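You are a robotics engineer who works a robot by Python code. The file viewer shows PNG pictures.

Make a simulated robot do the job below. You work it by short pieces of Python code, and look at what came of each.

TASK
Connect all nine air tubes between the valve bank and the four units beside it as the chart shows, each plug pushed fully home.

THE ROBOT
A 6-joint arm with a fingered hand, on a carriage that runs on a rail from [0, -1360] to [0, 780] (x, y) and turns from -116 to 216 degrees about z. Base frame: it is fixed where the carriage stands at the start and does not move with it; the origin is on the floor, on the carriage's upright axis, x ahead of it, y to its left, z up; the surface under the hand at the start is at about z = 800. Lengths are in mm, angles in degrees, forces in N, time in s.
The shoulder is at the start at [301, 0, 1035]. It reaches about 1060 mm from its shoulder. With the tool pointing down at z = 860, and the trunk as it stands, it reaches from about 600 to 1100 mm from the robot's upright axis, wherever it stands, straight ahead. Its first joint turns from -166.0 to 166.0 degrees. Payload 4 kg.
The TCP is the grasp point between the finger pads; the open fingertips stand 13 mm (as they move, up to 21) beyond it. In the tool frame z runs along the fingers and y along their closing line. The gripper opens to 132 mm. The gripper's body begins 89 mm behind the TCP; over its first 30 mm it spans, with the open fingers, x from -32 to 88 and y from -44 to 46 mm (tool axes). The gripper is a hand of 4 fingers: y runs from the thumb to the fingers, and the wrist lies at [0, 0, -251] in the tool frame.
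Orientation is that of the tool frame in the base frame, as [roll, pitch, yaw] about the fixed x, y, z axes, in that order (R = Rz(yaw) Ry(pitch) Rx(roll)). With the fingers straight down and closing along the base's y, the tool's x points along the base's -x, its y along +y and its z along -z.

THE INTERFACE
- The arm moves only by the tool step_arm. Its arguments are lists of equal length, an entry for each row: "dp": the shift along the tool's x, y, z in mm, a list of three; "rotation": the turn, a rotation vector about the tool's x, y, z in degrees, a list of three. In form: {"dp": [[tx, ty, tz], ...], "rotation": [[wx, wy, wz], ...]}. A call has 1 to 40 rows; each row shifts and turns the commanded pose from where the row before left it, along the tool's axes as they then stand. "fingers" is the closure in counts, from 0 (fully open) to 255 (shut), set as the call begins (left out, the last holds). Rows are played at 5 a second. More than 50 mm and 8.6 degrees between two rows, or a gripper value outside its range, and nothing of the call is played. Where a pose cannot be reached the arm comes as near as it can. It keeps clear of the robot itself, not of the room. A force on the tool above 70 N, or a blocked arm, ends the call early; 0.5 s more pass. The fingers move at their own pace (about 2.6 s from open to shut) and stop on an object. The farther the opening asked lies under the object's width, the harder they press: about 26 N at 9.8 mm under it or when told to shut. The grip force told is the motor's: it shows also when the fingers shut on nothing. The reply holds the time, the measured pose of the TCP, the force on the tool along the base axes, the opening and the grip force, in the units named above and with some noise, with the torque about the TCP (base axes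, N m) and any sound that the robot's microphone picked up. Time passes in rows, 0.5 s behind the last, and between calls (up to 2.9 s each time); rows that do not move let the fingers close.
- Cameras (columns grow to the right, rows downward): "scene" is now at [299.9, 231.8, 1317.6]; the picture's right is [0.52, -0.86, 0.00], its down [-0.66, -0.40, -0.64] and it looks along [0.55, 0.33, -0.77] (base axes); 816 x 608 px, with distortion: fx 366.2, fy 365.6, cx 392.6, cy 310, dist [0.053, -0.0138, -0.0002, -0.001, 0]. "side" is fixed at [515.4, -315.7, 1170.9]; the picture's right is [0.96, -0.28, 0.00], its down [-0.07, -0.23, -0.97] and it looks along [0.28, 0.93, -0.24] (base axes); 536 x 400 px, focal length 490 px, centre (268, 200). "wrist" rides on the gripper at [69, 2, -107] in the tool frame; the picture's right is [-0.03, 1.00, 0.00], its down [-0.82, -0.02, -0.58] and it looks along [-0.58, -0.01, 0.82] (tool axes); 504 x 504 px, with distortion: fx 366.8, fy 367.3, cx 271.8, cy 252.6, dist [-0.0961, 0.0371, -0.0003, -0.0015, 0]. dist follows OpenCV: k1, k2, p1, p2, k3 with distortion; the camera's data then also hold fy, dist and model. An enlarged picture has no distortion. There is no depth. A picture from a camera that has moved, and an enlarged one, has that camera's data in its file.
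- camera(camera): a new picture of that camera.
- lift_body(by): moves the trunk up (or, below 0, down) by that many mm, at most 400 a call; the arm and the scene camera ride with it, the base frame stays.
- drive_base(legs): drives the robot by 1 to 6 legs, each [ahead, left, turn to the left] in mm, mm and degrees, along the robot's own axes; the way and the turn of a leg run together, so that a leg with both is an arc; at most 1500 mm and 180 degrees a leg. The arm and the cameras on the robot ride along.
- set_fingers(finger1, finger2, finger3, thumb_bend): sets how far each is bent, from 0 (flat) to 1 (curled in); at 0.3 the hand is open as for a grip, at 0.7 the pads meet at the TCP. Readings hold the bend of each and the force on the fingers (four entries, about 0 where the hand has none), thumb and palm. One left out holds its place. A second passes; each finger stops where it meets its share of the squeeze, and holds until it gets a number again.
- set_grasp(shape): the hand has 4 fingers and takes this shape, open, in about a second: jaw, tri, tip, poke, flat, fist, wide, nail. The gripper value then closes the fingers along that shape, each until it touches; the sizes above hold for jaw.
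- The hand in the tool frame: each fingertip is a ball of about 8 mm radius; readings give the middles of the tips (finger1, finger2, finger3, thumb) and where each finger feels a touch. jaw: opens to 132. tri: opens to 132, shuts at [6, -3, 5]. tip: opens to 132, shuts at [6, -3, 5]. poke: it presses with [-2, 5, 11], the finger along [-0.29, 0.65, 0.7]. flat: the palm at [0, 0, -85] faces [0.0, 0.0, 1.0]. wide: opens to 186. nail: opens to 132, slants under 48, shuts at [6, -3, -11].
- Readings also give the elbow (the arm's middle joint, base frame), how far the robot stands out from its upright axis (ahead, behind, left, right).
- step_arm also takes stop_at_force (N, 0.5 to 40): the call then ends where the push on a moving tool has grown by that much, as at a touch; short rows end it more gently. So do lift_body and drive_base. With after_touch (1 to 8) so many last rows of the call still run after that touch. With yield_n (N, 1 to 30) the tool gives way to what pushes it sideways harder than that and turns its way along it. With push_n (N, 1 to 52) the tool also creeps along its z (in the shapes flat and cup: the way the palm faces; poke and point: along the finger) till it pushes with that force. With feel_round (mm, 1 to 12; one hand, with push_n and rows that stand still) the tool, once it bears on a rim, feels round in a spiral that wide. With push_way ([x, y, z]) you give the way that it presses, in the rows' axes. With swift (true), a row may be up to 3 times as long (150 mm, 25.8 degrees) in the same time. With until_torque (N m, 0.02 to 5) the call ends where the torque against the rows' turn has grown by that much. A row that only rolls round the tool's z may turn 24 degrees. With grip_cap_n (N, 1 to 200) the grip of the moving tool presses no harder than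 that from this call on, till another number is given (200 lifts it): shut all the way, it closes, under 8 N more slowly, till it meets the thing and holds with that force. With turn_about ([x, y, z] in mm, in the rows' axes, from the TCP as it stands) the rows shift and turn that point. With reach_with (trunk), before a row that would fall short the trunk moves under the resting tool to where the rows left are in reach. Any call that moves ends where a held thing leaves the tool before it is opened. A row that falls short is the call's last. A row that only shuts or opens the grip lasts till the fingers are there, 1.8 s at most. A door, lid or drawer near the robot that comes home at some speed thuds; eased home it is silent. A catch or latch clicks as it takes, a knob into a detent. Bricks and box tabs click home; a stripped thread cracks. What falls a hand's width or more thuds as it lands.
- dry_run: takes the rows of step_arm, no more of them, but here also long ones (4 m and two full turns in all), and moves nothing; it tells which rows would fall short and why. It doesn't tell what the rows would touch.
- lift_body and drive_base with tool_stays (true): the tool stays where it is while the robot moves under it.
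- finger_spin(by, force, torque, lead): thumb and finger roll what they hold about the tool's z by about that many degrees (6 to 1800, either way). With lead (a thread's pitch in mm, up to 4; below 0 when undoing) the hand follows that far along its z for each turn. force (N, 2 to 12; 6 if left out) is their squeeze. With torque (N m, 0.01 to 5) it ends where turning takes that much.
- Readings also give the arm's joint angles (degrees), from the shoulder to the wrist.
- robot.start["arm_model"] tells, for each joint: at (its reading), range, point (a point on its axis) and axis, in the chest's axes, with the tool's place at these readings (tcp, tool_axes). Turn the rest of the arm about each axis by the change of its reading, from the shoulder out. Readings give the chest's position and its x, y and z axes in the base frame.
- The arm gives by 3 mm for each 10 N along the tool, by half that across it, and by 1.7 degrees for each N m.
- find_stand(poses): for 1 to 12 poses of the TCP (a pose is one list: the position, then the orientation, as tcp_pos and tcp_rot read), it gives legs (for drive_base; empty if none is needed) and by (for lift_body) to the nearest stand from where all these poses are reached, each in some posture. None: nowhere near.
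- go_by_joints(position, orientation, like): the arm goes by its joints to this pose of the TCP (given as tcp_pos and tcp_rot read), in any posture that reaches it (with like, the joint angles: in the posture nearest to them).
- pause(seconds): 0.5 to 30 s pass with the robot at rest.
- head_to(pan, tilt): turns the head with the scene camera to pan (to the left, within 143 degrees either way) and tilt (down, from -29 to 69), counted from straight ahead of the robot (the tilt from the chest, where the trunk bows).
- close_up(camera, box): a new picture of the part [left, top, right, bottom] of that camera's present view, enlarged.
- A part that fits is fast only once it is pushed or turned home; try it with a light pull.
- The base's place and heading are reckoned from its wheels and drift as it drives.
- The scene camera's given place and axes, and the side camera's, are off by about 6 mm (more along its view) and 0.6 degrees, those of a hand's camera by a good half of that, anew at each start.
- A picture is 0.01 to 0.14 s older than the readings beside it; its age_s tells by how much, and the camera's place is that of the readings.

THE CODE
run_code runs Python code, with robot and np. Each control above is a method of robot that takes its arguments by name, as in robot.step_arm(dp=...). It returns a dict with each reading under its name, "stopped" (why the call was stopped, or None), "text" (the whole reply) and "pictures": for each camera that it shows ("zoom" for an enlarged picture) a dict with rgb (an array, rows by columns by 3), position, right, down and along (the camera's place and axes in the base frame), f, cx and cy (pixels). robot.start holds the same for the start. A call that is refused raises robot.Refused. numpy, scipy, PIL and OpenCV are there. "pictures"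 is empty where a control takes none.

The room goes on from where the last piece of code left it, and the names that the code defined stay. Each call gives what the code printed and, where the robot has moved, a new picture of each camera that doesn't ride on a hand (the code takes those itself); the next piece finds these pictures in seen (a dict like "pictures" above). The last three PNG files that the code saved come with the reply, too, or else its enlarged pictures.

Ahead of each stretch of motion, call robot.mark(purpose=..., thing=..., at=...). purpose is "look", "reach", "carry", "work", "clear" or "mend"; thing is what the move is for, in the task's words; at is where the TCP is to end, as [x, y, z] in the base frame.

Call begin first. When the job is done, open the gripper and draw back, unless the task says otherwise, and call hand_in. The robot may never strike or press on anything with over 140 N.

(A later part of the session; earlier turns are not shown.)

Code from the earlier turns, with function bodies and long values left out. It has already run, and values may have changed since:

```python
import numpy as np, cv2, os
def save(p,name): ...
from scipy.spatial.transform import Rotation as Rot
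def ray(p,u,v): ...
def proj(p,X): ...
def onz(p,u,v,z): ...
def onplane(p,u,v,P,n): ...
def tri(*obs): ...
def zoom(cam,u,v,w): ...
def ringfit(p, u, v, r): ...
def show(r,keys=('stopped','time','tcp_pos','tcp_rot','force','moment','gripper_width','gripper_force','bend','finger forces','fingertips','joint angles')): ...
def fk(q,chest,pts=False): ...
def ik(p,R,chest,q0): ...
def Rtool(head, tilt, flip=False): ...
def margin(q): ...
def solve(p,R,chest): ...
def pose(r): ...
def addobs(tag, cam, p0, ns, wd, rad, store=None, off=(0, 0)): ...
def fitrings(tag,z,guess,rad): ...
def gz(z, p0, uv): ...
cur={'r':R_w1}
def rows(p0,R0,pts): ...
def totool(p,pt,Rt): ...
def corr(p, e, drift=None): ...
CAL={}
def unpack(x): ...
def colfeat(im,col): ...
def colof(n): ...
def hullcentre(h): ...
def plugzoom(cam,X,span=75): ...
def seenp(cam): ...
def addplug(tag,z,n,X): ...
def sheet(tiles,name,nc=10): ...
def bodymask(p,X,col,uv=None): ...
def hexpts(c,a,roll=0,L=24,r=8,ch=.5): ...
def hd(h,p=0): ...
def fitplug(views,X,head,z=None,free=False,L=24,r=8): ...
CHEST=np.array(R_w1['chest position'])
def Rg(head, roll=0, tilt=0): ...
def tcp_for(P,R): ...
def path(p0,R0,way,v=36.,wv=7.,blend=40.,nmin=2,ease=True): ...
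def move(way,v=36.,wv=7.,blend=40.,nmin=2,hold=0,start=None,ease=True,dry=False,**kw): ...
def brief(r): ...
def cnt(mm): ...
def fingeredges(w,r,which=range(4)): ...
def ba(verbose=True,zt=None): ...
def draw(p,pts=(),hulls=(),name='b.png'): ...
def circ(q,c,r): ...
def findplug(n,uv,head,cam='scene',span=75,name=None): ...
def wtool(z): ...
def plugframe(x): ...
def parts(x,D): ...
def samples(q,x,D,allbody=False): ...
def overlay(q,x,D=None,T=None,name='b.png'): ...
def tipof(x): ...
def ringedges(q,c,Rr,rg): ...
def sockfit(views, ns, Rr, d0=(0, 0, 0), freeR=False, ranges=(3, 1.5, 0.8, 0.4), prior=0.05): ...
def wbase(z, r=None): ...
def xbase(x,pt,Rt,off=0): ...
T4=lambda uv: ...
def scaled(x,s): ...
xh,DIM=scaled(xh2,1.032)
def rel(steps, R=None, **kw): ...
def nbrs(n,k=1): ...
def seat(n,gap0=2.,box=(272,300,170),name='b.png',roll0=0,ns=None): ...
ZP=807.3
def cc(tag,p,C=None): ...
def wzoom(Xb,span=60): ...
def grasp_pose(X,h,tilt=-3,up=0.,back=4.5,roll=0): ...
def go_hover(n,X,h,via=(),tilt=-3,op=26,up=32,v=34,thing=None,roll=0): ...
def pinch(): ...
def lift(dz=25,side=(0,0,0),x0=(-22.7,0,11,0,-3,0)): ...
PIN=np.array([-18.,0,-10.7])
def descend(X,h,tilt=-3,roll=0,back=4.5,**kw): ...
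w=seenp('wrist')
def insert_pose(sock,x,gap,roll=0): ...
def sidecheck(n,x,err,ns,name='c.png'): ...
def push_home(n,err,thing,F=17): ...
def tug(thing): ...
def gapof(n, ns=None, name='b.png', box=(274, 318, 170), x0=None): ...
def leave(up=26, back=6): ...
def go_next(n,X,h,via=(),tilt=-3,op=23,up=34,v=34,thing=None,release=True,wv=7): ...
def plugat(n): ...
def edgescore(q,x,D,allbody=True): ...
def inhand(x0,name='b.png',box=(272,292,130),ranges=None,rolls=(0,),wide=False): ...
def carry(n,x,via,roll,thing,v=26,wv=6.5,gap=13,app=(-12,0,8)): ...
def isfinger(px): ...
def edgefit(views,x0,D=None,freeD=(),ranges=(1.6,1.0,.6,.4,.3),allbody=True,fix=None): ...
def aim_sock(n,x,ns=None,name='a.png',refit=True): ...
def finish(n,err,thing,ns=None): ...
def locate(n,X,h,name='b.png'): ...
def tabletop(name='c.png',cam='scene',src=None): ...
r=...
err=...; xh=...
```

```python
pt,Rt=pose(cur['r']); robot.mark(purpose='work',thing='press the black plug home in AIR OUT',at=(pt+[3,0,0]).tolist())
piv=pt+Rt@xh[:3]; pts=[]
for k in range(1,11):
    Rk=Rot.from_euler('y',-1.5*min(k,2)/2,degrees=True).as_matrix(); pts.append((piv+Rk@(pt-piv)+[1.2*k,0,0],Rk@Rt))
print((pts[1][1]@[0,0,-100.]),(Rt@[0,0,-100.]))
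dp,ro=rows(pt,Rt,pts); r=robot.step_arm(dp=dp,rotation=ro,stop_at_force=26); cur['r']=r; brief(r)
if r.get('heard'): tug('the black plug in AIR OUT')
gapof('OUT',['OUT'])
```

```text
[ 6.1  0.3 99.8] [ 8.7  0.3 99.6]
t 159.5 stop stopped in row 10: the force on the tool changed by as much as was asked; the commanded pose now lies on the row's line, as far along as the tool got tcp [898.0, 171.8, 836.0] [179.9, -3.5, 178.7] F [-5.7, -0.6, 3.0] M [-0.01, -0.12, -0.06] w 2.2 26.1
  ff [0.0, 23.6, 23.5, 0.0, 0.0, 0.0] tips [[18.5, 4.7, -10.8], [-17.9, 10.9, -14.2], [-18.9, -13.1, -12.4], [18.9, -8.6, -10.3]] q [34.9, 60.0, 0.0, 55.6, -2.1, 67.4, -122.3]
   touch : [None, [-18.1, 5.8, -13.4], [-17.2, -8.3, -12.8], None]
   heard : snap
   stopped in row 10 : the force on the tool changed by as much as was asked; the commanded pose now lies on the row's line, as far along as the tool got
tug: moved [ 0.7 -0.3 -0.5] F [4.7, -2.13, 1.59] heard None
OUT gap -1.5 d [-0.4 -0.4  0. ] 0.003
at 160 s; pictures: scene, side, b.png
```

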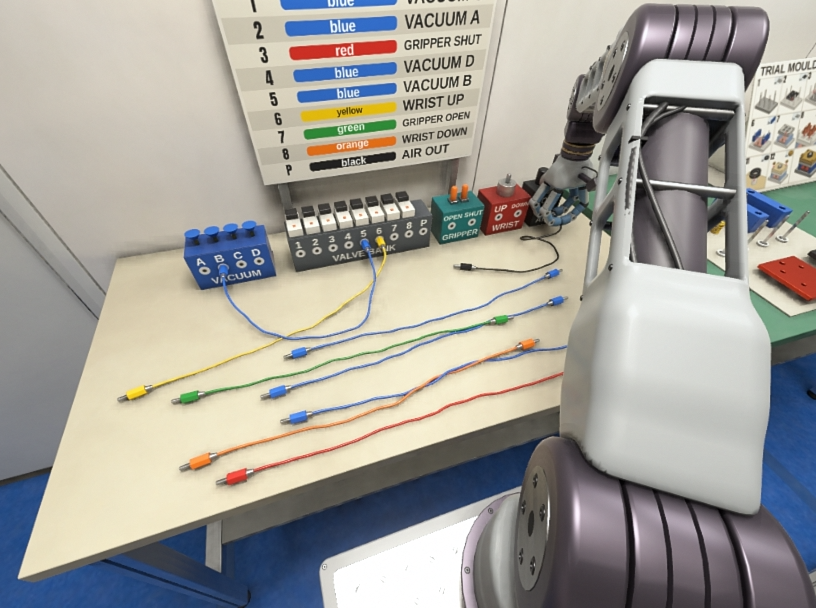

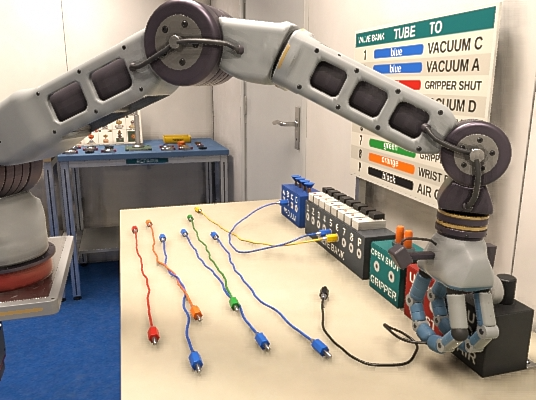

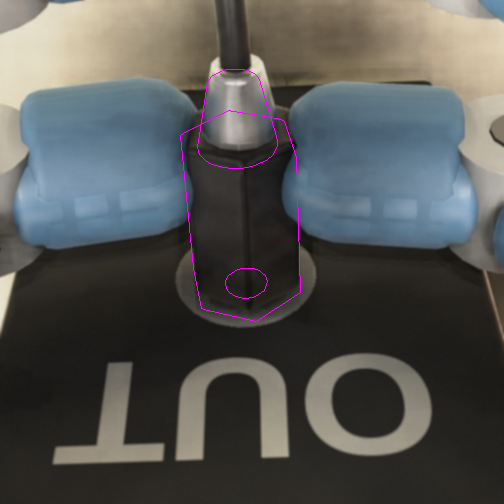

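```python
def grab(X,h,tilt=-3,back=5.8,zc=811.0,thing='',to=None,side=(0,0,0),dz=26):
    p0,R0=pose(cur['r']); p,R=grasp_pose(X,h,tilt,zc-810.3,back=back)
    p[2]+=np.clip((p0[2]-cur['aim'][0][2])/2,-1,1)
    r=move([(np.r_[p[:2],p0[2]*.45+p[2]*.55],R),(p,R)],v=9,blend=6)
    pt,Rt=pose(r); print('down: pinch z',round((Rt@PIN+pt)[2],1),'F',r['force'],'touch',r.get('touch'))
    if np.linalg.norm(r['force'])>8: return None
    r=pinch()
    if min(r['finger forces'][1:3])<4: return None
    robot.mark(purpose='carry',thing=thing,at=list(map(float,to if to is not None else pt+[0,0,dz]))); cur['thing']=thing
    r=rel([np.array([0,0,f*dz])+np.array(side)*g for f,g in ((.16,0),(.28,.1),(.32,.4),(.24,.5))])
    print('lift: ff',r['finger forces'][:4],'touch',r.get('touch'),r['stopped'],'w',r['gripper_width'])
    if min(r['finger forces'][1:3])<4: return None
    t=r['touch']; rolled=(t[1][2]+t[2][2])/2<-9.5
    return inhand((-18-back,(t[1][1]+t[2][1])/2*.7,-7,0,-2,0),rolls=(-22,22) if rolled else (0,))
def carry(n,x,via,roll,thing,v=26,wv=6.5,gap=13,app=(-12,0,8)):
    pi,Ri=insert_pose(CAL['sock'][n],x,gap,roll); robot.mark(purpose='carry',thing=thing,at=pi.tolist()); cur['thing']=thing
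    p0,R0=pose(cur['r']); pts=path(p0,R0,list(via)+[(pi+app,Ri),(pi,Ri)],v,wv,24)
    assert len(pts)<40,len(pts)
    for k in range(3):
        dp,ro=rows(p0,R0,pts); r=robot.step_arm(dp=dp+[[0,0,0]],rotation=ro+[[0,0,0]]); cur['r']=r; cur['aim']=pts[-1]
        if r['stopped'] and 'held thing left' in r['stopped'] and min(r['finger forces'][1:3])>8:
            p0,R0=pose(r); dd=[np.linalg.norm(p-p0)+4*np.degrees(Rot.from_matrix(R0.T@R).magnitude()) for p,R in pts]
            pts=pts[min(int(np.argmin(dd))+1,len(pts)-1):]; print('slip warning, plug still held; going on'); 
            pts=path(p0,R0,pts[:1],v,wv,1,nmin=1,ease=False)+pts[1:]; continue
        break
    print('carried',r['tcp_pos'],r['tcp_rot'],r['stopped'],'F',r['force'],'ff',r['finger forces'][:4],'q',r['joint angles'],r.get('heard'))
    cur['roll']=x[5]; return r
def push_home(n,err,thing,F=24):
    pt,Rt=pose(cur['r']); robot.mark(purpose='work',thing=thing,at=(pt+err+[DIM['lp'],0,0]).tolist())
    first=err-[3.,0,0]
    r=rel([first*.55,first*.45]+[[1.7,0,0]]*3+[[2.4,0,0]]*4+[[1.7,0,0]]*9,stop_at_force=F)
    adv=np.array(r['tcp_pos'])-pt
    print('push: adv',adv,'want',round(err[0]+DIM['lp'],1),'F',r['force'],'heard',r.get('heard'),'stop',(r['stopped'] or 'None')[:18],'ff',r['finger forces']); cur['snap']=bool(r.get('heard')) and 'snap' in str(r.get('heard')); return r
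X,h=plugat('b2R'); X,h,_=findplug('b2R',X,h)
X,h=go_next('b2R',X,h,via=[(np.array([820,225,885.]),Rg(-45,0,-3))],thing='right plug of the second blue tube',v=28)
if cur['ok']: xh=grab(X,h,thing='right plug of the second blue tube to valve port 4',to=[870,654,842],side=(0,4,0))
save(seenp('wrist'),'a.png')
```

```text
b2R [762.  252.7 807.3] head -78.5 err 0.89
hover [757.5, 275.5, 836.9] [-179.8, -3.2, 101.6] None F [0.9, -0.2, -1.4] w 24.2 q [36.0, 37.5, 0.0, 101.8, 2.9, 43.2, -49.2]
b2R edges [761.6 255.2 807.1] on table [761.6 255.3 807.3] vs prior [-0.4  2.6] head -80.5 pitch -2.3 roll -0.4 err 0.04 [100.  47.  48.]
down: pinch z 810.9 F [0.2, 0.6, 0.1] touch None
shut: [757.7, 280.6, 801.6] F [0.1, -0.1, 1.5] ff [0.1, 5.4, 5.8, 0.0] g 9.0 tips [[-17.9, 12.3, -11.1], [-18.3, -12.5, -11.1]] touch [None, [-18.1, 7.6, -7.7], [-17.1, -6.4, -7.1], None]
lift: ff [0.0, 14.1, 14.5, 0.0] touch [None, [-16.6, 7.2, -6.5], [-17.1, -6.9, -6.2], None] None w 0.0
in hand [-23.9  -0.2  -6.2  -0.7  -1.8  -0.4] tip [-51.1   0.2  -7. ] err 0.026 edges [100.  53.  56.]
at 172 s; pictures: scene, side, b.png, a.png
```

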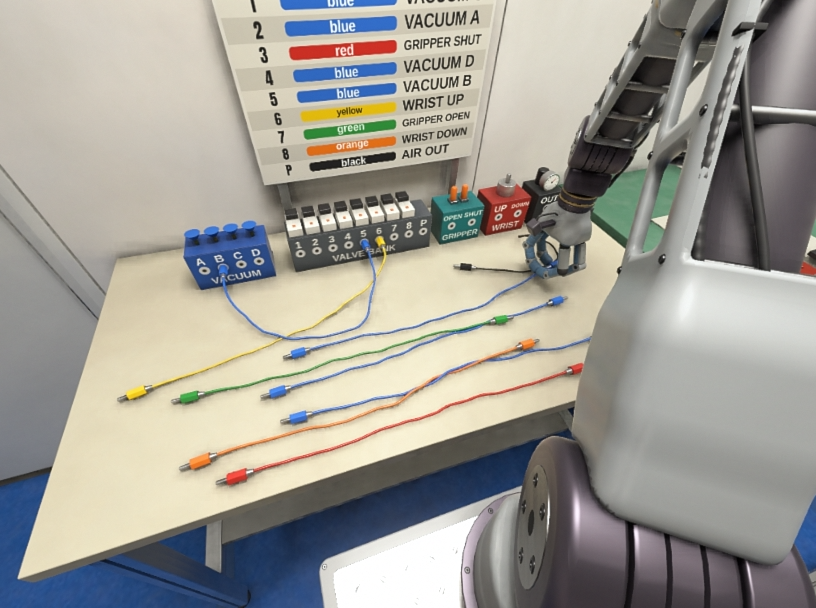

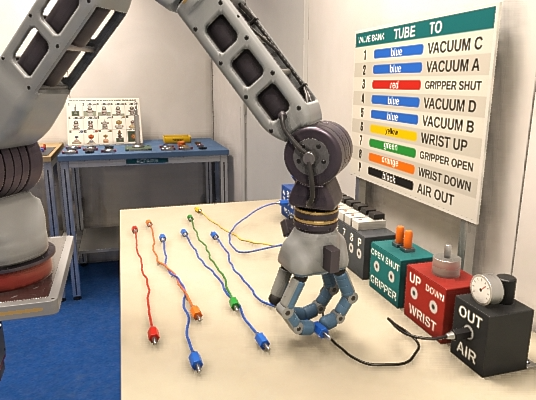

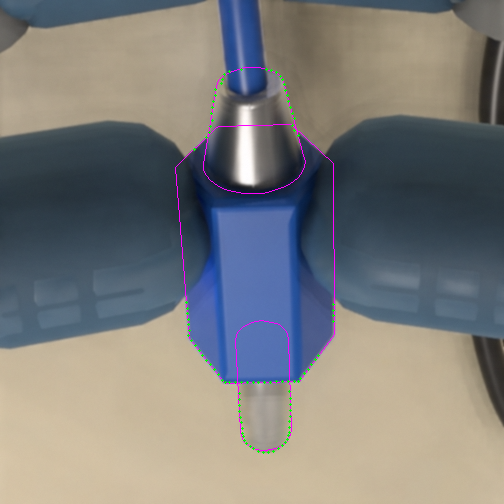

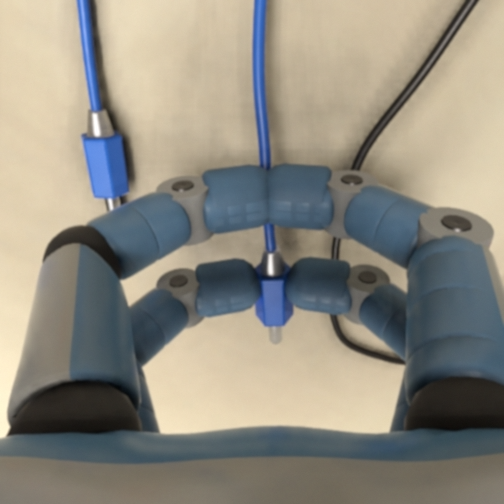

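```python
r=carry('4',xh,[(np.array([780,360,905.]),Rg(-62,3,-2)),(np.array([820,560,925.]),Rg(-25,12,-2)),(np.array([848,652,880.]),Rg(-3,20,-2))],20,'right plug of the second blue tube to valve port 4',v=30)
if not r['stopped']: xh,err=aim_sock('4',xh,ns=['3','4'])
```

```text
carried [871.6, 653.6, 842.9] [-160.0, -1.2, 179.1] None F [0.5, -0.2, -0.1] ff [0.0, 24.4, 24.2, 0.0] q [-14.0, 41.2, 0.0, 95.8, -24.2, 52.4, -58.2] None
refit [-24.2  -0.3  -6.2  -0.3  -1.5  -0.5] tip moved [-0.4 -0.3  0.1] 0.039 [69. 30. 72.]
4 d [ 1.5  0.4 -0.7] err 0.036 [('3', 68), ('4', 68)] socket-tip [12.6 -1.  -1.8] axis [57.3 -0.1  0.1]
at 176 s; pictures: scene, side, b.png, a.png
```

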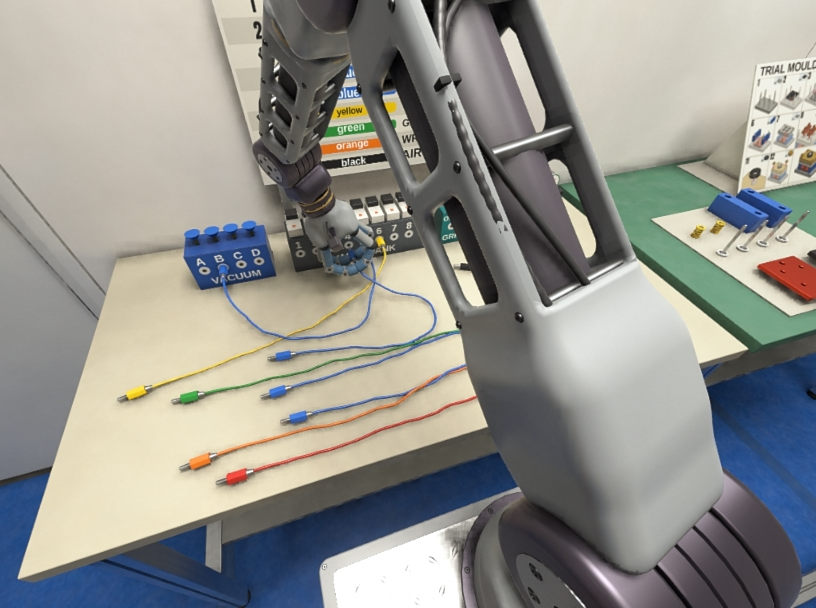

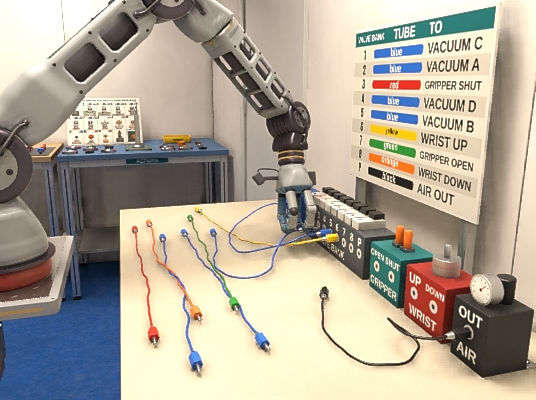

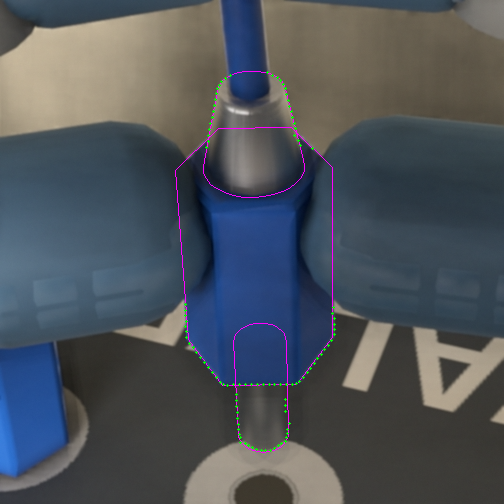

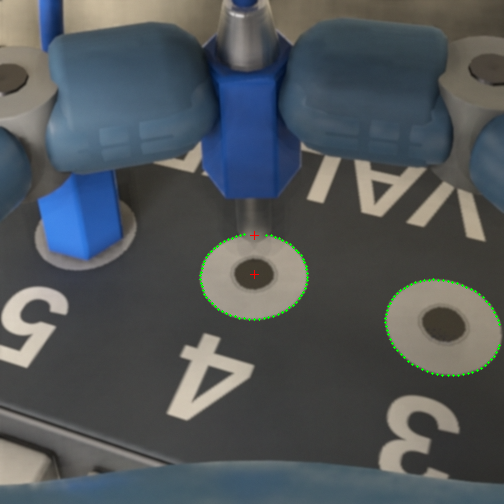

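```python
def finish(n,err,thing,ns=None):
    r=push_home(n,err,'push home: '+thing); cur['good']=False
    if cur['snap']:
        r=tug(thing); cur['good']=r['mean force'][0]>2.5
    cur['thing']=thing; g=gapof(n,ns,name='c.png'); cur['good']=cur['good'] and g<1.6; return g
def pick_next(n,via,thing,sock,X=None,h=None,look=True,v=32,**kw):
    if X is None: X,h=plugat(n)
    if look:
        X0=X; X1,h1,_=findplug(n,X,h)
        if np.linalg.norm(X1-X0)<25 and colof(n)!='black': X,h=X1,h1
    X,h=go_next(n,X,h,via=via,thing=thing,v=v); cur['X']=(X,h)
    if not cur['ok']: print('NOT OK'); return None
    return grab(X,h,thing=thing+' to '+sock[1],to=CAL['sock'][sock[0]]-[64,0,5],**kw)
finish('4',err,'blue plug in valve port 4',['3','4'])
if cur['good']:
    xh=pick_next('greenL',[(np.array([810,780,895.]),Rg(40,5,-3))],'left plug of the green tube',('7','valve port 7'),side=(3,-3,0))
    tabletop('a.png')
```

```text
push: adv [26.5 -1.9 -0.1] want 27.9 F [0.6, 2.7, 1.4] heard snap stop stopped in row 17: ff [0.0, 26.7, 24.8, 0.1, 0.0, 0.0]
tug: moved [-0.1  0.1 -0.1] F [6.27, 1.79, 0.53] heard None
4 gap 0.0 d [-1.5 -0.1  0.5] 0.026
greenL [677.4 966.8 807.3] head 90.8 err 0.36
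hover [675.5, 945.0, 835.2] [-179.8, -3.0, -88.9] None F [-0.9, -0.4, 0.0] w 23.7 q [-44.0, 33.7, 0.0, 109.9, -3.6, 38.3, -133.7]
greenL edges [679.1 967.  806.6] on table [679.1 966.5 807.3] vs prior [ 1.8 -0.2] head 89.9 pitch -1.7 roll 1.0 err 0.05 [71. 66. 50.]
down: pinch z 811.7 F [-0.5, 0.0, -0.5] touch None
shut: [679.9, 941.3, 802.4] F [-1.0, -0.3, 0.7] ff [0.1, 5.5, 6.0, 0.0] g 9.9 tips [[-17.9, 12.1, -11.1], [-17.9, -12.6, -10.6]] touch [None, [-17.4, 6.6, -7.1], [-17.4, -7.5, -5.5], None]
lift: ff [0.0, 14.7, 15.1, 0.0] touch [None, [-17.3, 6.7, -5.8], [-17.1, -7.0, -5.6], None] None w 0.1
in hand [-25.5  -0.3  -4.8  -0.8  -2.6  -0.5] tip [-52.7   0.1  -6.1] err 0.042 edges [100.  50.  56.]
at 193 s; pictures: scene, side, c.png, b.png, a.png
```

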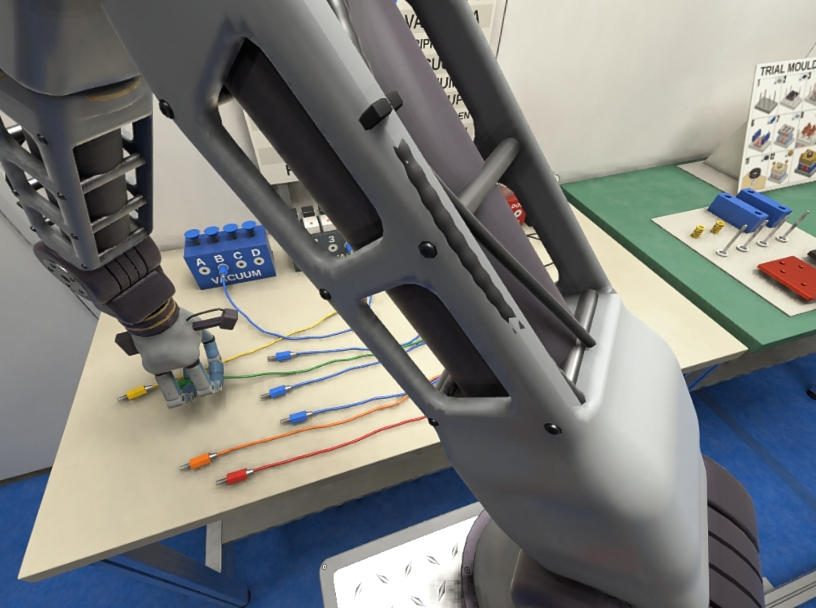

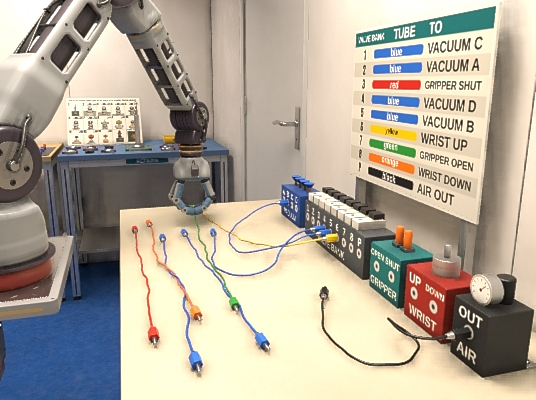

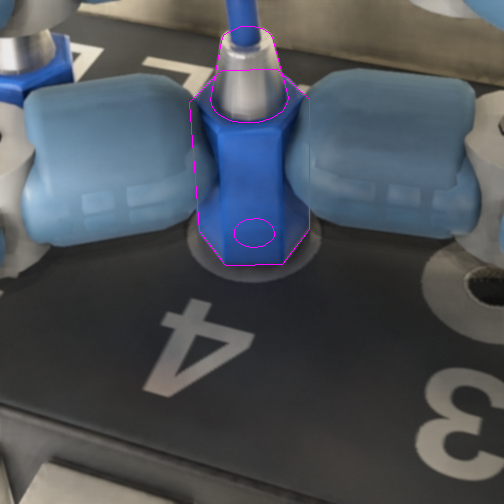

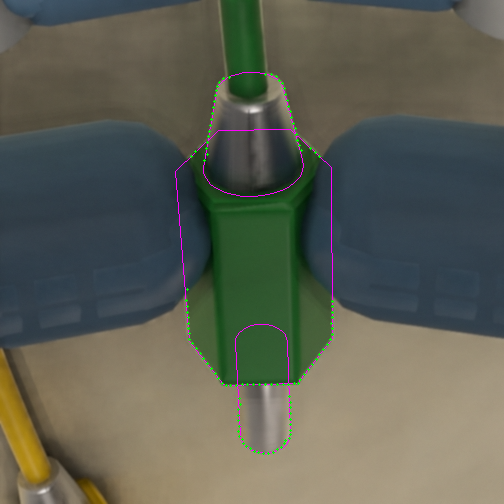

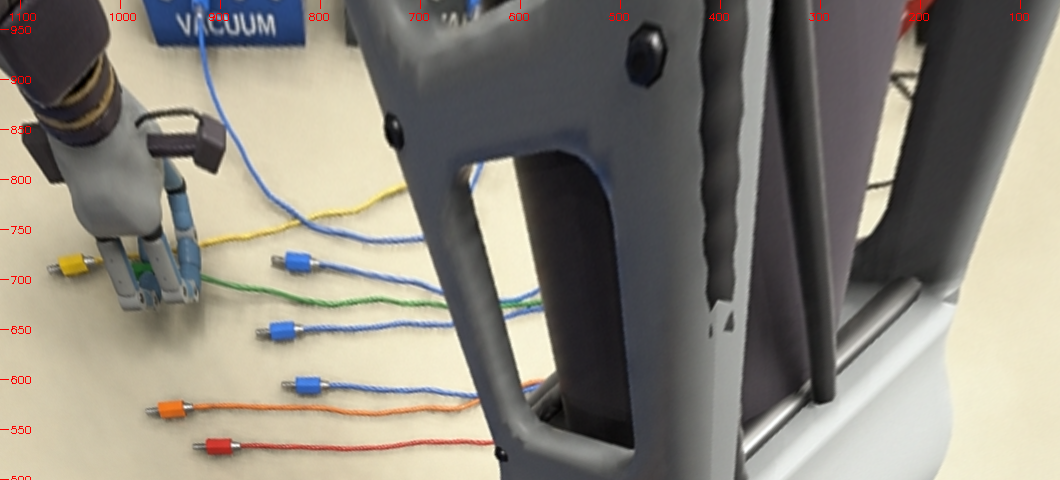

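```python
def withtouch(x):
    t=cur['r'].get('touch'); o=wtool(w)['position']
    if not t or not t[1] or not t[2]: return x
    z=(x[2]+(t[1][2]+t[2][2])/2-.1)/2; k=(z-o[2])/(x[2]-o[2]); return np.r_[o+(x[:3]-o)*k,x[3:]]
xh=withtouch(xh); print(xh)
r=carry('7',xh,[(np.array([715,860,910.]),Rg(66,-3,-2)),(np.array([800,650,925.]),Rg(25,-10,-2)),(np.array([845,556,882.]),Rg(3,-18,-2))],-18,'left plug of the green tube to valve port 7',v=30)
if not r['stopped']: xh,err=aim_sock('7',xh,ns=['7','8'])
```

```text
[-25.1  -0.3  -5.3  -0.8  -2.6  -0.5]
carried [868.3, 553.3, 843.0] [161.9, -3.1, -179.9] None F [1.2, 0.0, -0.2] ff [0.0, 23.4, 24.0, 0.0] q [11.7, 40.8, 0.0, 96.4, 22.1, 51.7, -116.0] None
refit [-25.5  -0.1  -5.3  -0.8  -2.1  -0. ] tip moved [-0.4  0.2  0.2] 0.047 [69. 57. 72.]
7 d [-0.6 -0.8  0.7] err 0.002 [('7', 72), ('8', 72)] socket-tip [12.6 -0.7  1.7] axis [57.3  0.2 -0.8]
at 198 s; pictures: scene, side, b.png, a.png
```

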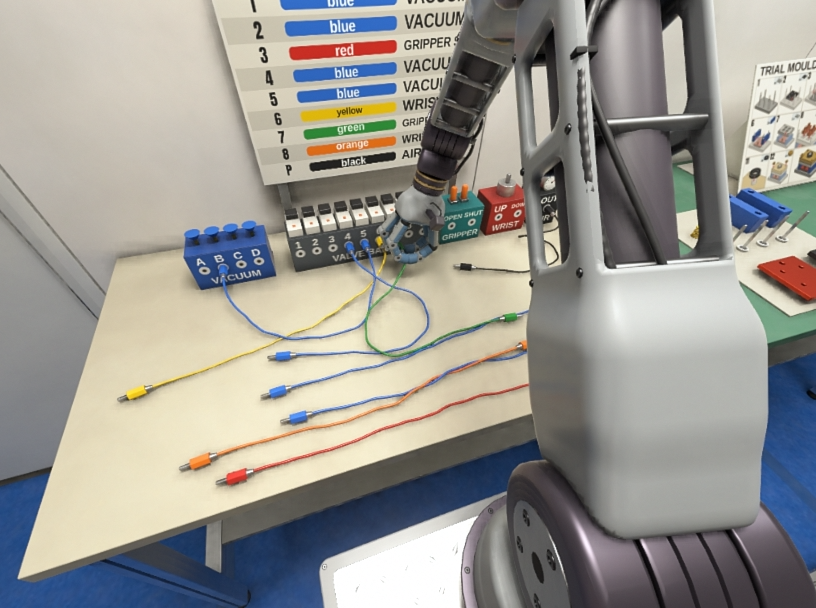

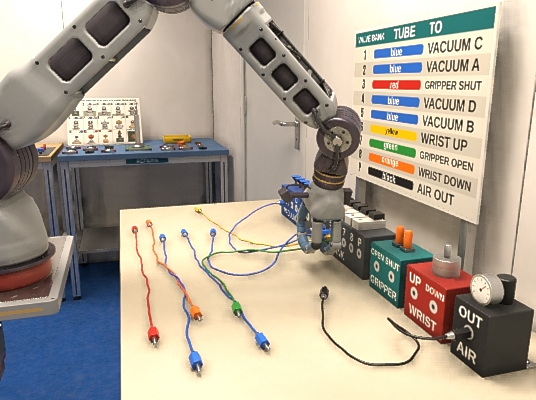

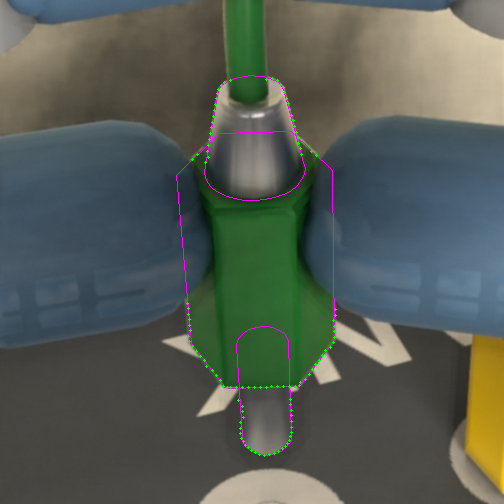

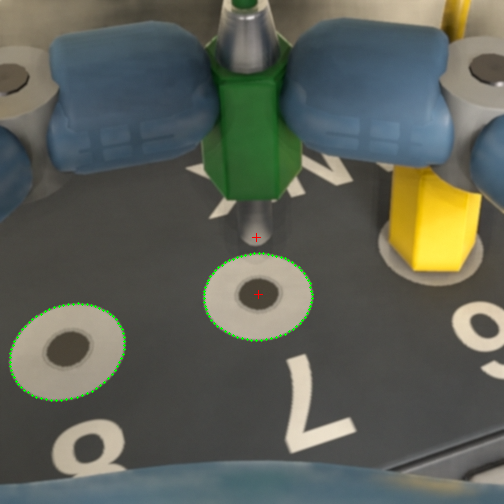

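```python
finish('7',err,'green plug in valve port 7',['7','8'])
Xb,hb,_=findplug('blackL',(463,267),60,name='b.png')
tabletop('a.png')
def handpts(op=23):
    y=op/2+7.5; out=[]
    for x in(-18,18):
        for s in(-1,1):
            ch=np.array([[y,-10.7],[y+20.5,-19],[y+37,-47],[36,-88]])
            for a,b in zip(ch[:-1],ch[1:]):
                for t in np.linspace(0,1,6):
                    p=a*(1-t)+b*t
                    for dx in(-2,2): out.append([x+dx,s*p[0],p[1]])
    return np.array(out)     # centre lines, radius about 10
def clearance(p,R,plugged=(),loose=(),op=23):
    H=handpts(op)@R.T+p; res={}
    low=H[H[:,2]<912]; res['face']=round(934.4-low[:,0].max()-10,1)
    def seg(a,b):
        d=b-a; t=np.clip((H-a)@d/(d@d),0,1); return np.linalg.norm(H-a-np.outer(t,d),axis=1).min()
    for n in plugged:
        s=CAL['sock'][n]; res[n]=round(min(seg(s,s-[20,0,0])-7.5,seg(s,s-[31,0,0])-4)-10,1)
    for n,(X,h) in loose: res[n]=round(min(seg(X-7*hd(h),X+7*hd(h))-7.5,seg(X-19*hd(h),X+25*hd(h))-3.3)-9.5,1)
    return {k:float(v) for k,v in res.items() if v<25}
print('blackL',clearance(*grasp_pose(Xb,hb,-3,.5,5.8),plugged=['8','SHUT','OPEN']))
for n in ('orangeL','redL','b4L','b3L','redR','orangeR','b3R'):
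    print(n,clearance(*grasp_pose(*plugat(n),-3,.5,5.8),loose=[(m,plugat(m)) for m in ('orangeL','redL','b4L','b3L','b2L','redR','orangeR','b4R','b3R','greenR') if m!=n]))
```

```text
push: adv [33.5  0.9  0.4] want 27.9 F [-22.6, 1.7, 0.4] heard snap stop None ff [0.0, 27.4, 24.7, 0.0, 0.0, 0.1]
tug: moved [-1.8 -0.8  0.9] F [5.55, 2.0, -2.43] heard None
7 gap -0.3 d [-1.   0.5 -0.1] 0.005
blackL [835.7 419.8 807.3] head 66.8 err 1.22
blackL {'SHUT': 17.3, 'OPEN': 11.5}
orangeL {'redL': -4.7}
redL {'orangeL': 21.6, 'b4L': 21.0}
b4L {'b3L': 10.9}
b3L {'b4L': 3.6, 'b2L': 10.3}
redR {'orangeR': 15.0}
orangeR {'greenR': 13.5}
b3R {}
at 202 s; pictures: scene, side, c.png, b.png, a.png
```

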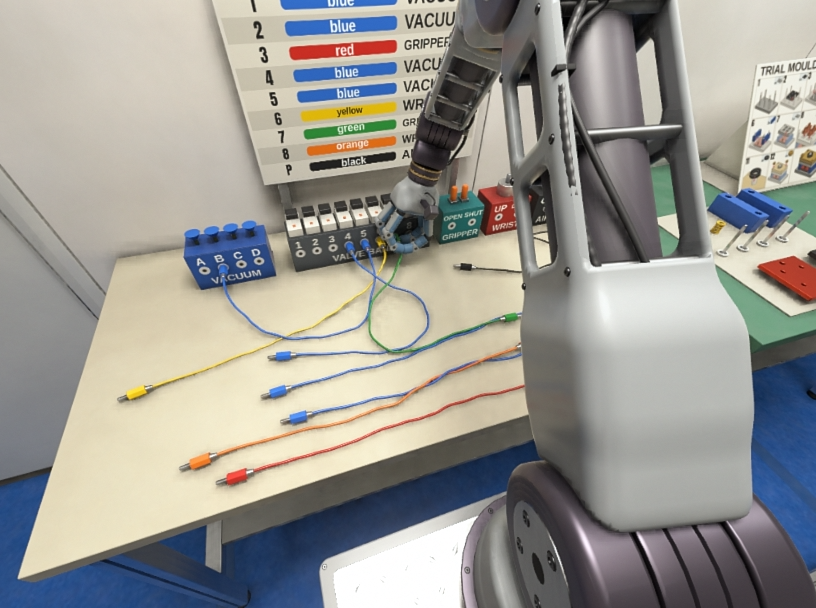

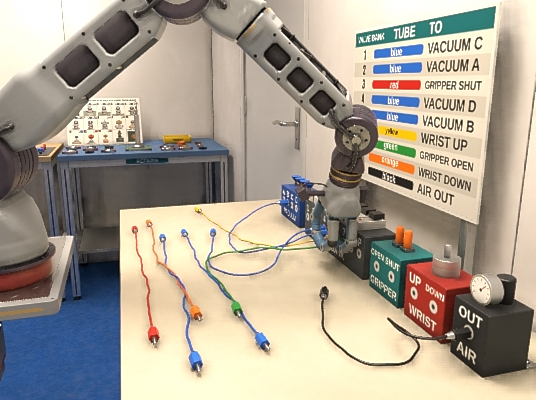

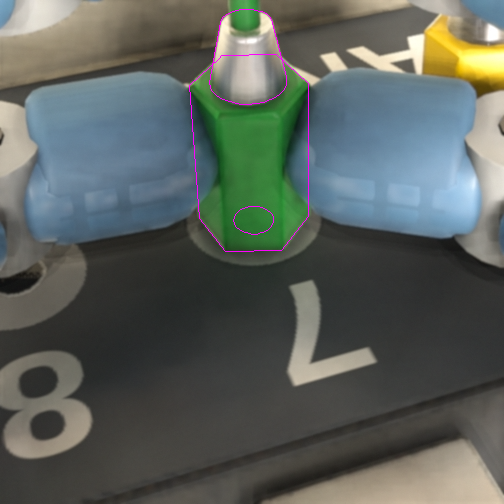

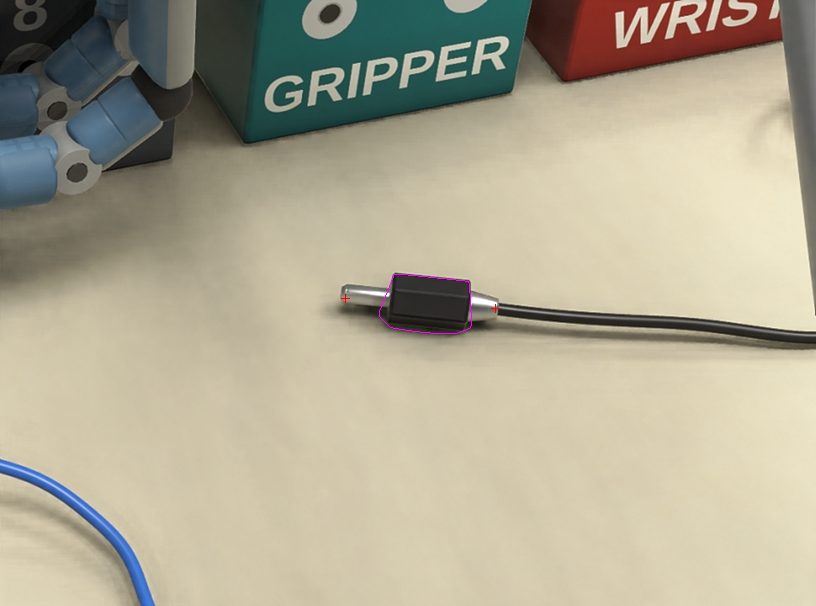

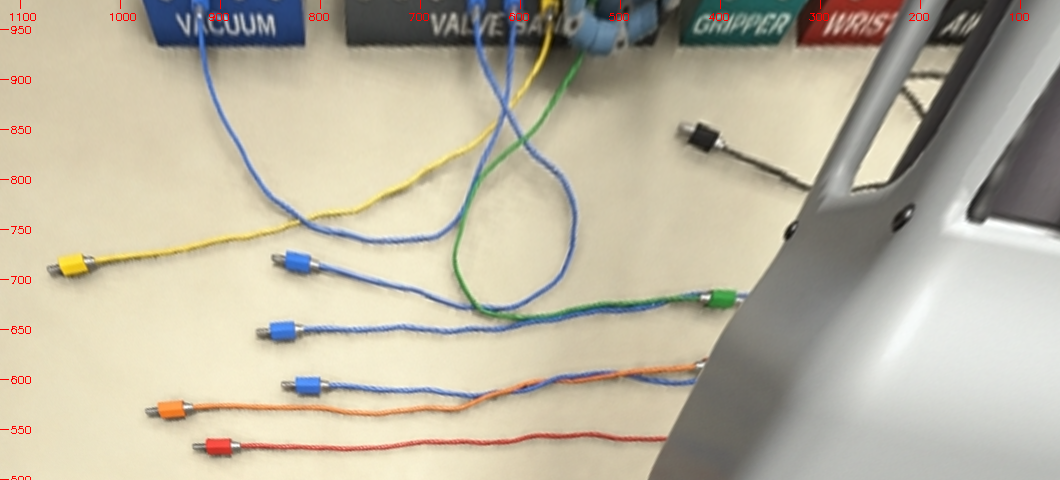

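```python
push_home.__defaults__=(20,)
grab.__defaults__=(-3,5.8,810.6,'',None,(0,0,0),26)
xh=pick_next('redL',[(np.array([720,700,900.]),Rg(35,-5,-3)),(np.array([560,850,880.]),Rg(80,0,-3))],'left plug of the red tube',('3','valve port 3'),side=(4,-2,0))
if xh is not None:
    xh=withtouch(xh)
    r=carry('3',xh,[(np.array([590,830,930.]),Rg(72,2,-2)),(np.array([760,725,945.]),Rg(32,12,-2)),(np.array([846,690,885.]),Rg(4,18,-2))],18,'left plug of the red tube to valve port 3',v=30)
    if not r['stopped']: xh,err=aim_sock('3',xh,ns=['2','3'])
```

```text
redL [530.8 899.6 807.3] head 90.3 err 0.26
hover [530.1, 874.9, 832.5] [-179.6, -3.0, -89.7] None F [0.0, -0.5, 0.3] w 23.1 q [-52.1, 21.4, 0.0, 135.7, -4.8, 25.3, -123.3]
redL edges [532.1 899.2 806.3] on table [532.1 898.6 807.3] vs prior [ 1.3 -1. ] head 90.8 pitch -1.2 roll 1.2 err 0.038 [94. 29. 50.]
down: pinch z 809.9 F [-0.3, 0.7, -0.8] touch None
shut: [533.1, 875.2, 801.1] F [-0.9, 1.1, 2.0] ff [0.0, 5.7, 6.0, 0.0] g 9.5 tips [[-18.5, 12.5, -11.4], [-17.9, -11.9, -11.6]] touch [None, [-18.5, 6.7, -6.9], [-18.0, -6.2, -6.3], None]
lift: ff [0.1, 14.3, 14.7, 0.0] touch [None, [-16.8, 7.3, -5.7], [-15.7, -7.9, -6.1], None] None w 0.0
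in hand [-23.7   0.2  -6.2  -0.8  -1.6   0.4] tip [-51.    0.6  -7. ] err 0.03 edges [100.  57.  67.]
carried [869.7, 686.2, 842.4] [-161.6, -1.3, 178.6] None F [-0.6, -0.3, -0.8] ff [0.1, 24.0, 24.2, 0.0] q [-16.5, 41.9, 0.0, 94.1, -21.6, 53.3, -57.4] None
refit [-24.    0.2  -6.1  -0.   -1.    0.5] tip moved [-0.2 -0.4  0.3] 0.049 [92. 33. 68.]
3 d [ 0.  -0.6 -0.1] err 0.003 [('2', 61), ('3', 70)] socket-tip [13.2 -0.3 -0.2] axis [57.3 -1.1 -0.4]
at 219 s; pictures: scene, side, b.png, a.png
```

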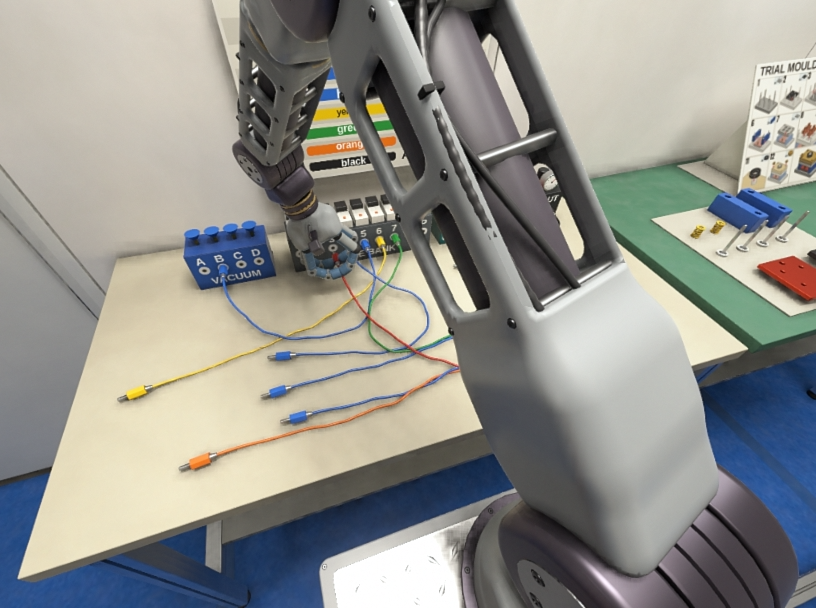

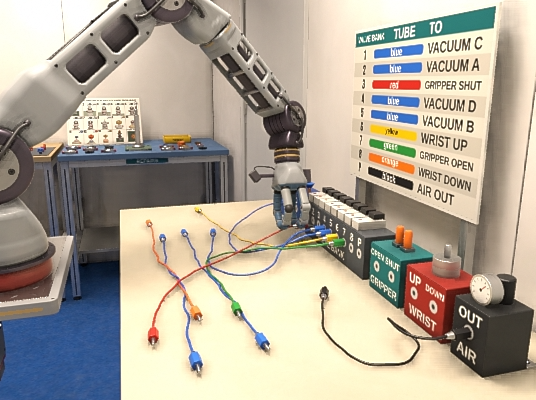

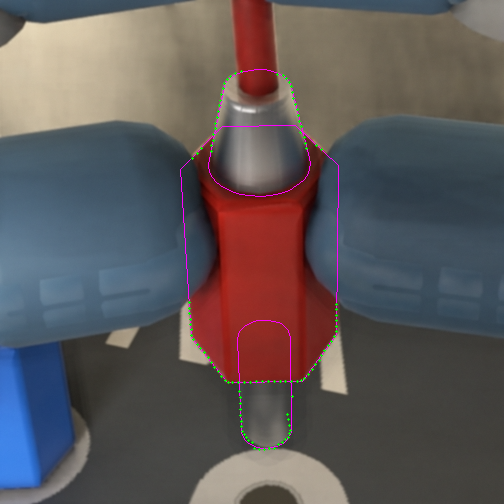

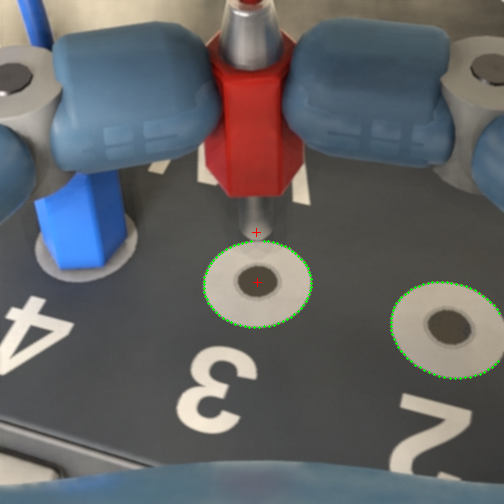

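```python
finish('3',err,'red plug in valve port 3',['2','3'])
def sideplug(n,uv,head,cam='side',name=None):
    p=cc(cam,seenp(cam)); X=onz(p,*uv,ZP) if len(uv)==2 else np.array(uv,float)
    z=plugzoom(cam,X,80); q=cc(cam,z); hl=bodymask(q,X,colof(n)); best=None
    for hh in (head-25,head,head+25):
        x,e=fitplug([(q,hl)],X,hh,L=23.2,r=7.85)
        if best is None or e<best[1]: best=(x,e)
    x,e=best; X=np.r_[x[:2],ZP]; print(n,X,'head',round(x[2],1),'err',round(e,2))
    draw(z,pts=proj(q,[X+27*hd(x[2]),X-21*hd(x[2])]),hulls=[hl],name=name); return X,x[2]
X,h=sideplug('redR',(154,334),-105,name='a.png')
Xo,ho=sideplug('orangeR',(196,312),-88)
print(clearance(*grasp_pose(X,h,-3,.5,5.8),loose=[('orangeR',(Xo,ho)),('b4R',plugat('b4R'))]))
ph,Rh=grasp_pose(X,h,-3,0); print(solve(ph,Rh,CHEST))
```

```text
push: adv [29.1  0.8 -0.6] want 28.5 F [-0.9, 1.5, 0.3] heard snap stop stopped in row 17: ff [0.0, 25.7, 25.3, 0.0, 0.0, 0.0]
tug: moved [-0.3 -0.2  0.4] F [5.6, 1.72, -0.9] heard None
3 gap -0.2 d [-0.8  1.3  0. ] 0.038
redR [541.8 356.7 807.3] head -97.8 err 0.92
orangeR [610.7 406.4 807.3] head -85.0 err 1.3
{'orangeR': 11.6}
(array([ 42.8,  23.4,   0. , 143.4,   9.5,  15. , -44.3]), np.float64(5.450000761932424e-11))
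at 224 s; pictures: scene, side, c.png, a.png
```

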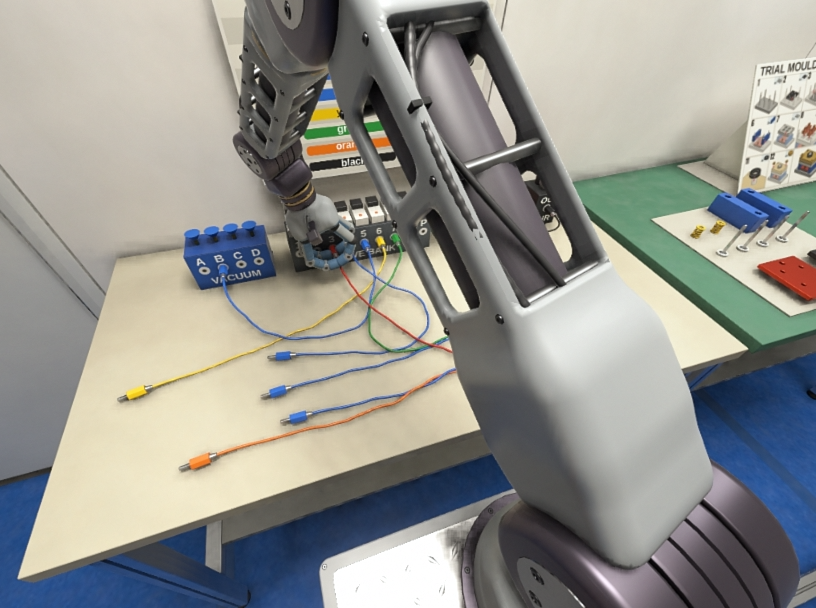

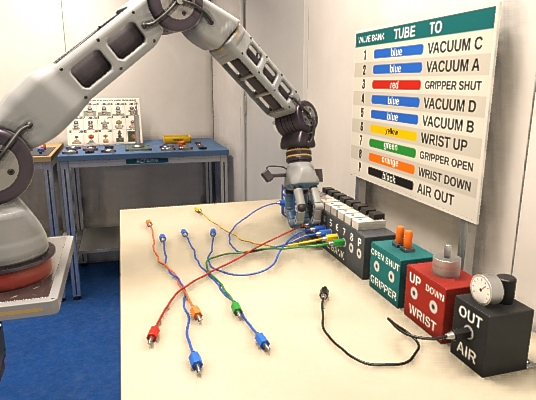

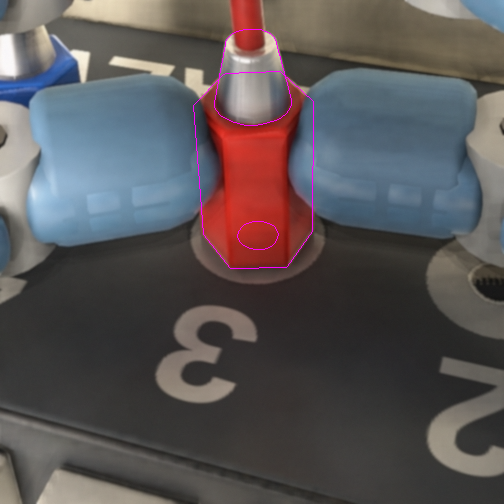

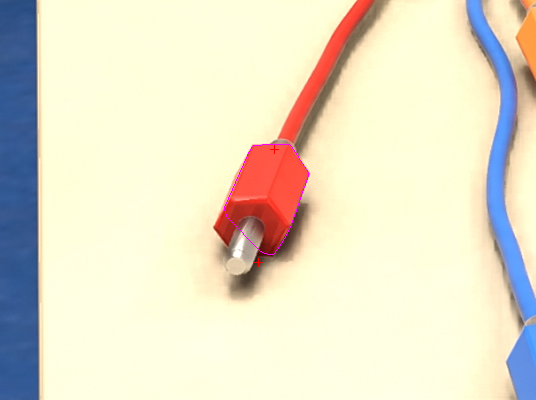

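```python
def ends(z,cam,tip,tail):
    q=cc(cam,z); a=onz(q,*tip,ZP); b=onz(q,*tail,ZP); d=a-b; h=np.degrees(np.arctan2(d[1],d[0])); X=a-27*hd(h); print(X,round(h,1),'len',round(np.linalg.norm(d),1)); return X,h
zq=plugzoom('side',onz(cc('side',seenp('side')),154,334,ZP),80)
X,h=ends(zq,'side',(236,266),(285,145))
xh=pick_next('redR',[(np.array([760,570,900.]),Rg(-35,6,-3)),(np.array([600,415,880.]),Rg(-92,0,-3))],'right plug of the red tube',('SHUT','GRIPPER SHUT'),X=X,h=h,look=False,side=(4,2,0))
if xh is not None:
    xh=withtouch(xh)
    r=carry('SHUT',xh,[(np.array([590,365,925.]),Rg(-85,0,-2)),(np.array([740,330,935.]),Rg(-42,0,-2)),(np.array([840,355,880.]),Rg(-5,0,-2))],0,'right plug of the red tube to GRIPPER SHUT',v=30)
    if not r['stopped']: xh,err=aim_sock('SHUT',xh,ns=['SHUT','OPEN'])
```

```text
[540.8 355.7 807.3] -105.1 len 50.8
hover [548.5, 378.1, 834.7] [179.9, -3.3, 74.7] None F [0.6, -0.2, 0.1] w 23.4 q [43.3, 18.0, 0.0, 142.5, 8.3, 21.2, -35.2]
redR edges [540.6 356.7 805.4] on table [540.9 357.9 807.3] vs prior [0.1 2.2] head -105.0 pitch 0.7 roll -0.1 err 0.024 [97. 57. 85.]
down: pinch z 808.4 F [-0.4, -0.7, 0.5] touch None
shut: [547.1, 381.7, 798.9] F [-0.1, -0.2, 0.1] ff [0.1, 20.3, 21.1, 0.0] g 26.1 tips [[-18.2, 10.1, -13.5], [-18.0, -11.7, -12.4]] touch [None, [-16.8, 4.5, -12.3], [-16.7, -8.9, -10.1], None]
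lift: ff [0.1, 20.5, 21.6, 0.1] touch [None, [-17.9, 3.9, -12.4], [-16.3, -8.6, -10.0], None] None w 1.1
in hand [-22.4  -2.9 -11.8   0.1  -2.7 -19.8] tip [-49.6  -3.  -13.1] err 0.039 edges [100.  70.  46.]
carried [871.4, 365.3, 839.9] [179.7, -2.4, 179.9] None F [-0.4, 0.0, -0.1] ff [0.0, 21.0, 22.9, 0.1] q [21.8, 43.2, 0.0, 89.5, -0.7, 49.5, -110.7] None
refit [-22.5  -2.8 -11.5  -0.2  -3.3 -19.7] tip moved [ 0.1  0.3 -0.3] 0.043 [82. 84. 51.]
SHUT d [-0.2 -0.5  0.8] err 0.038 [('SHUT', 69), ('OPEN', 18)] socket-tip [12.8  2.  -2.8] axis [57.3  0.1  0.9]
at 241 s; pictures: scene, side, b.png, a.png
```

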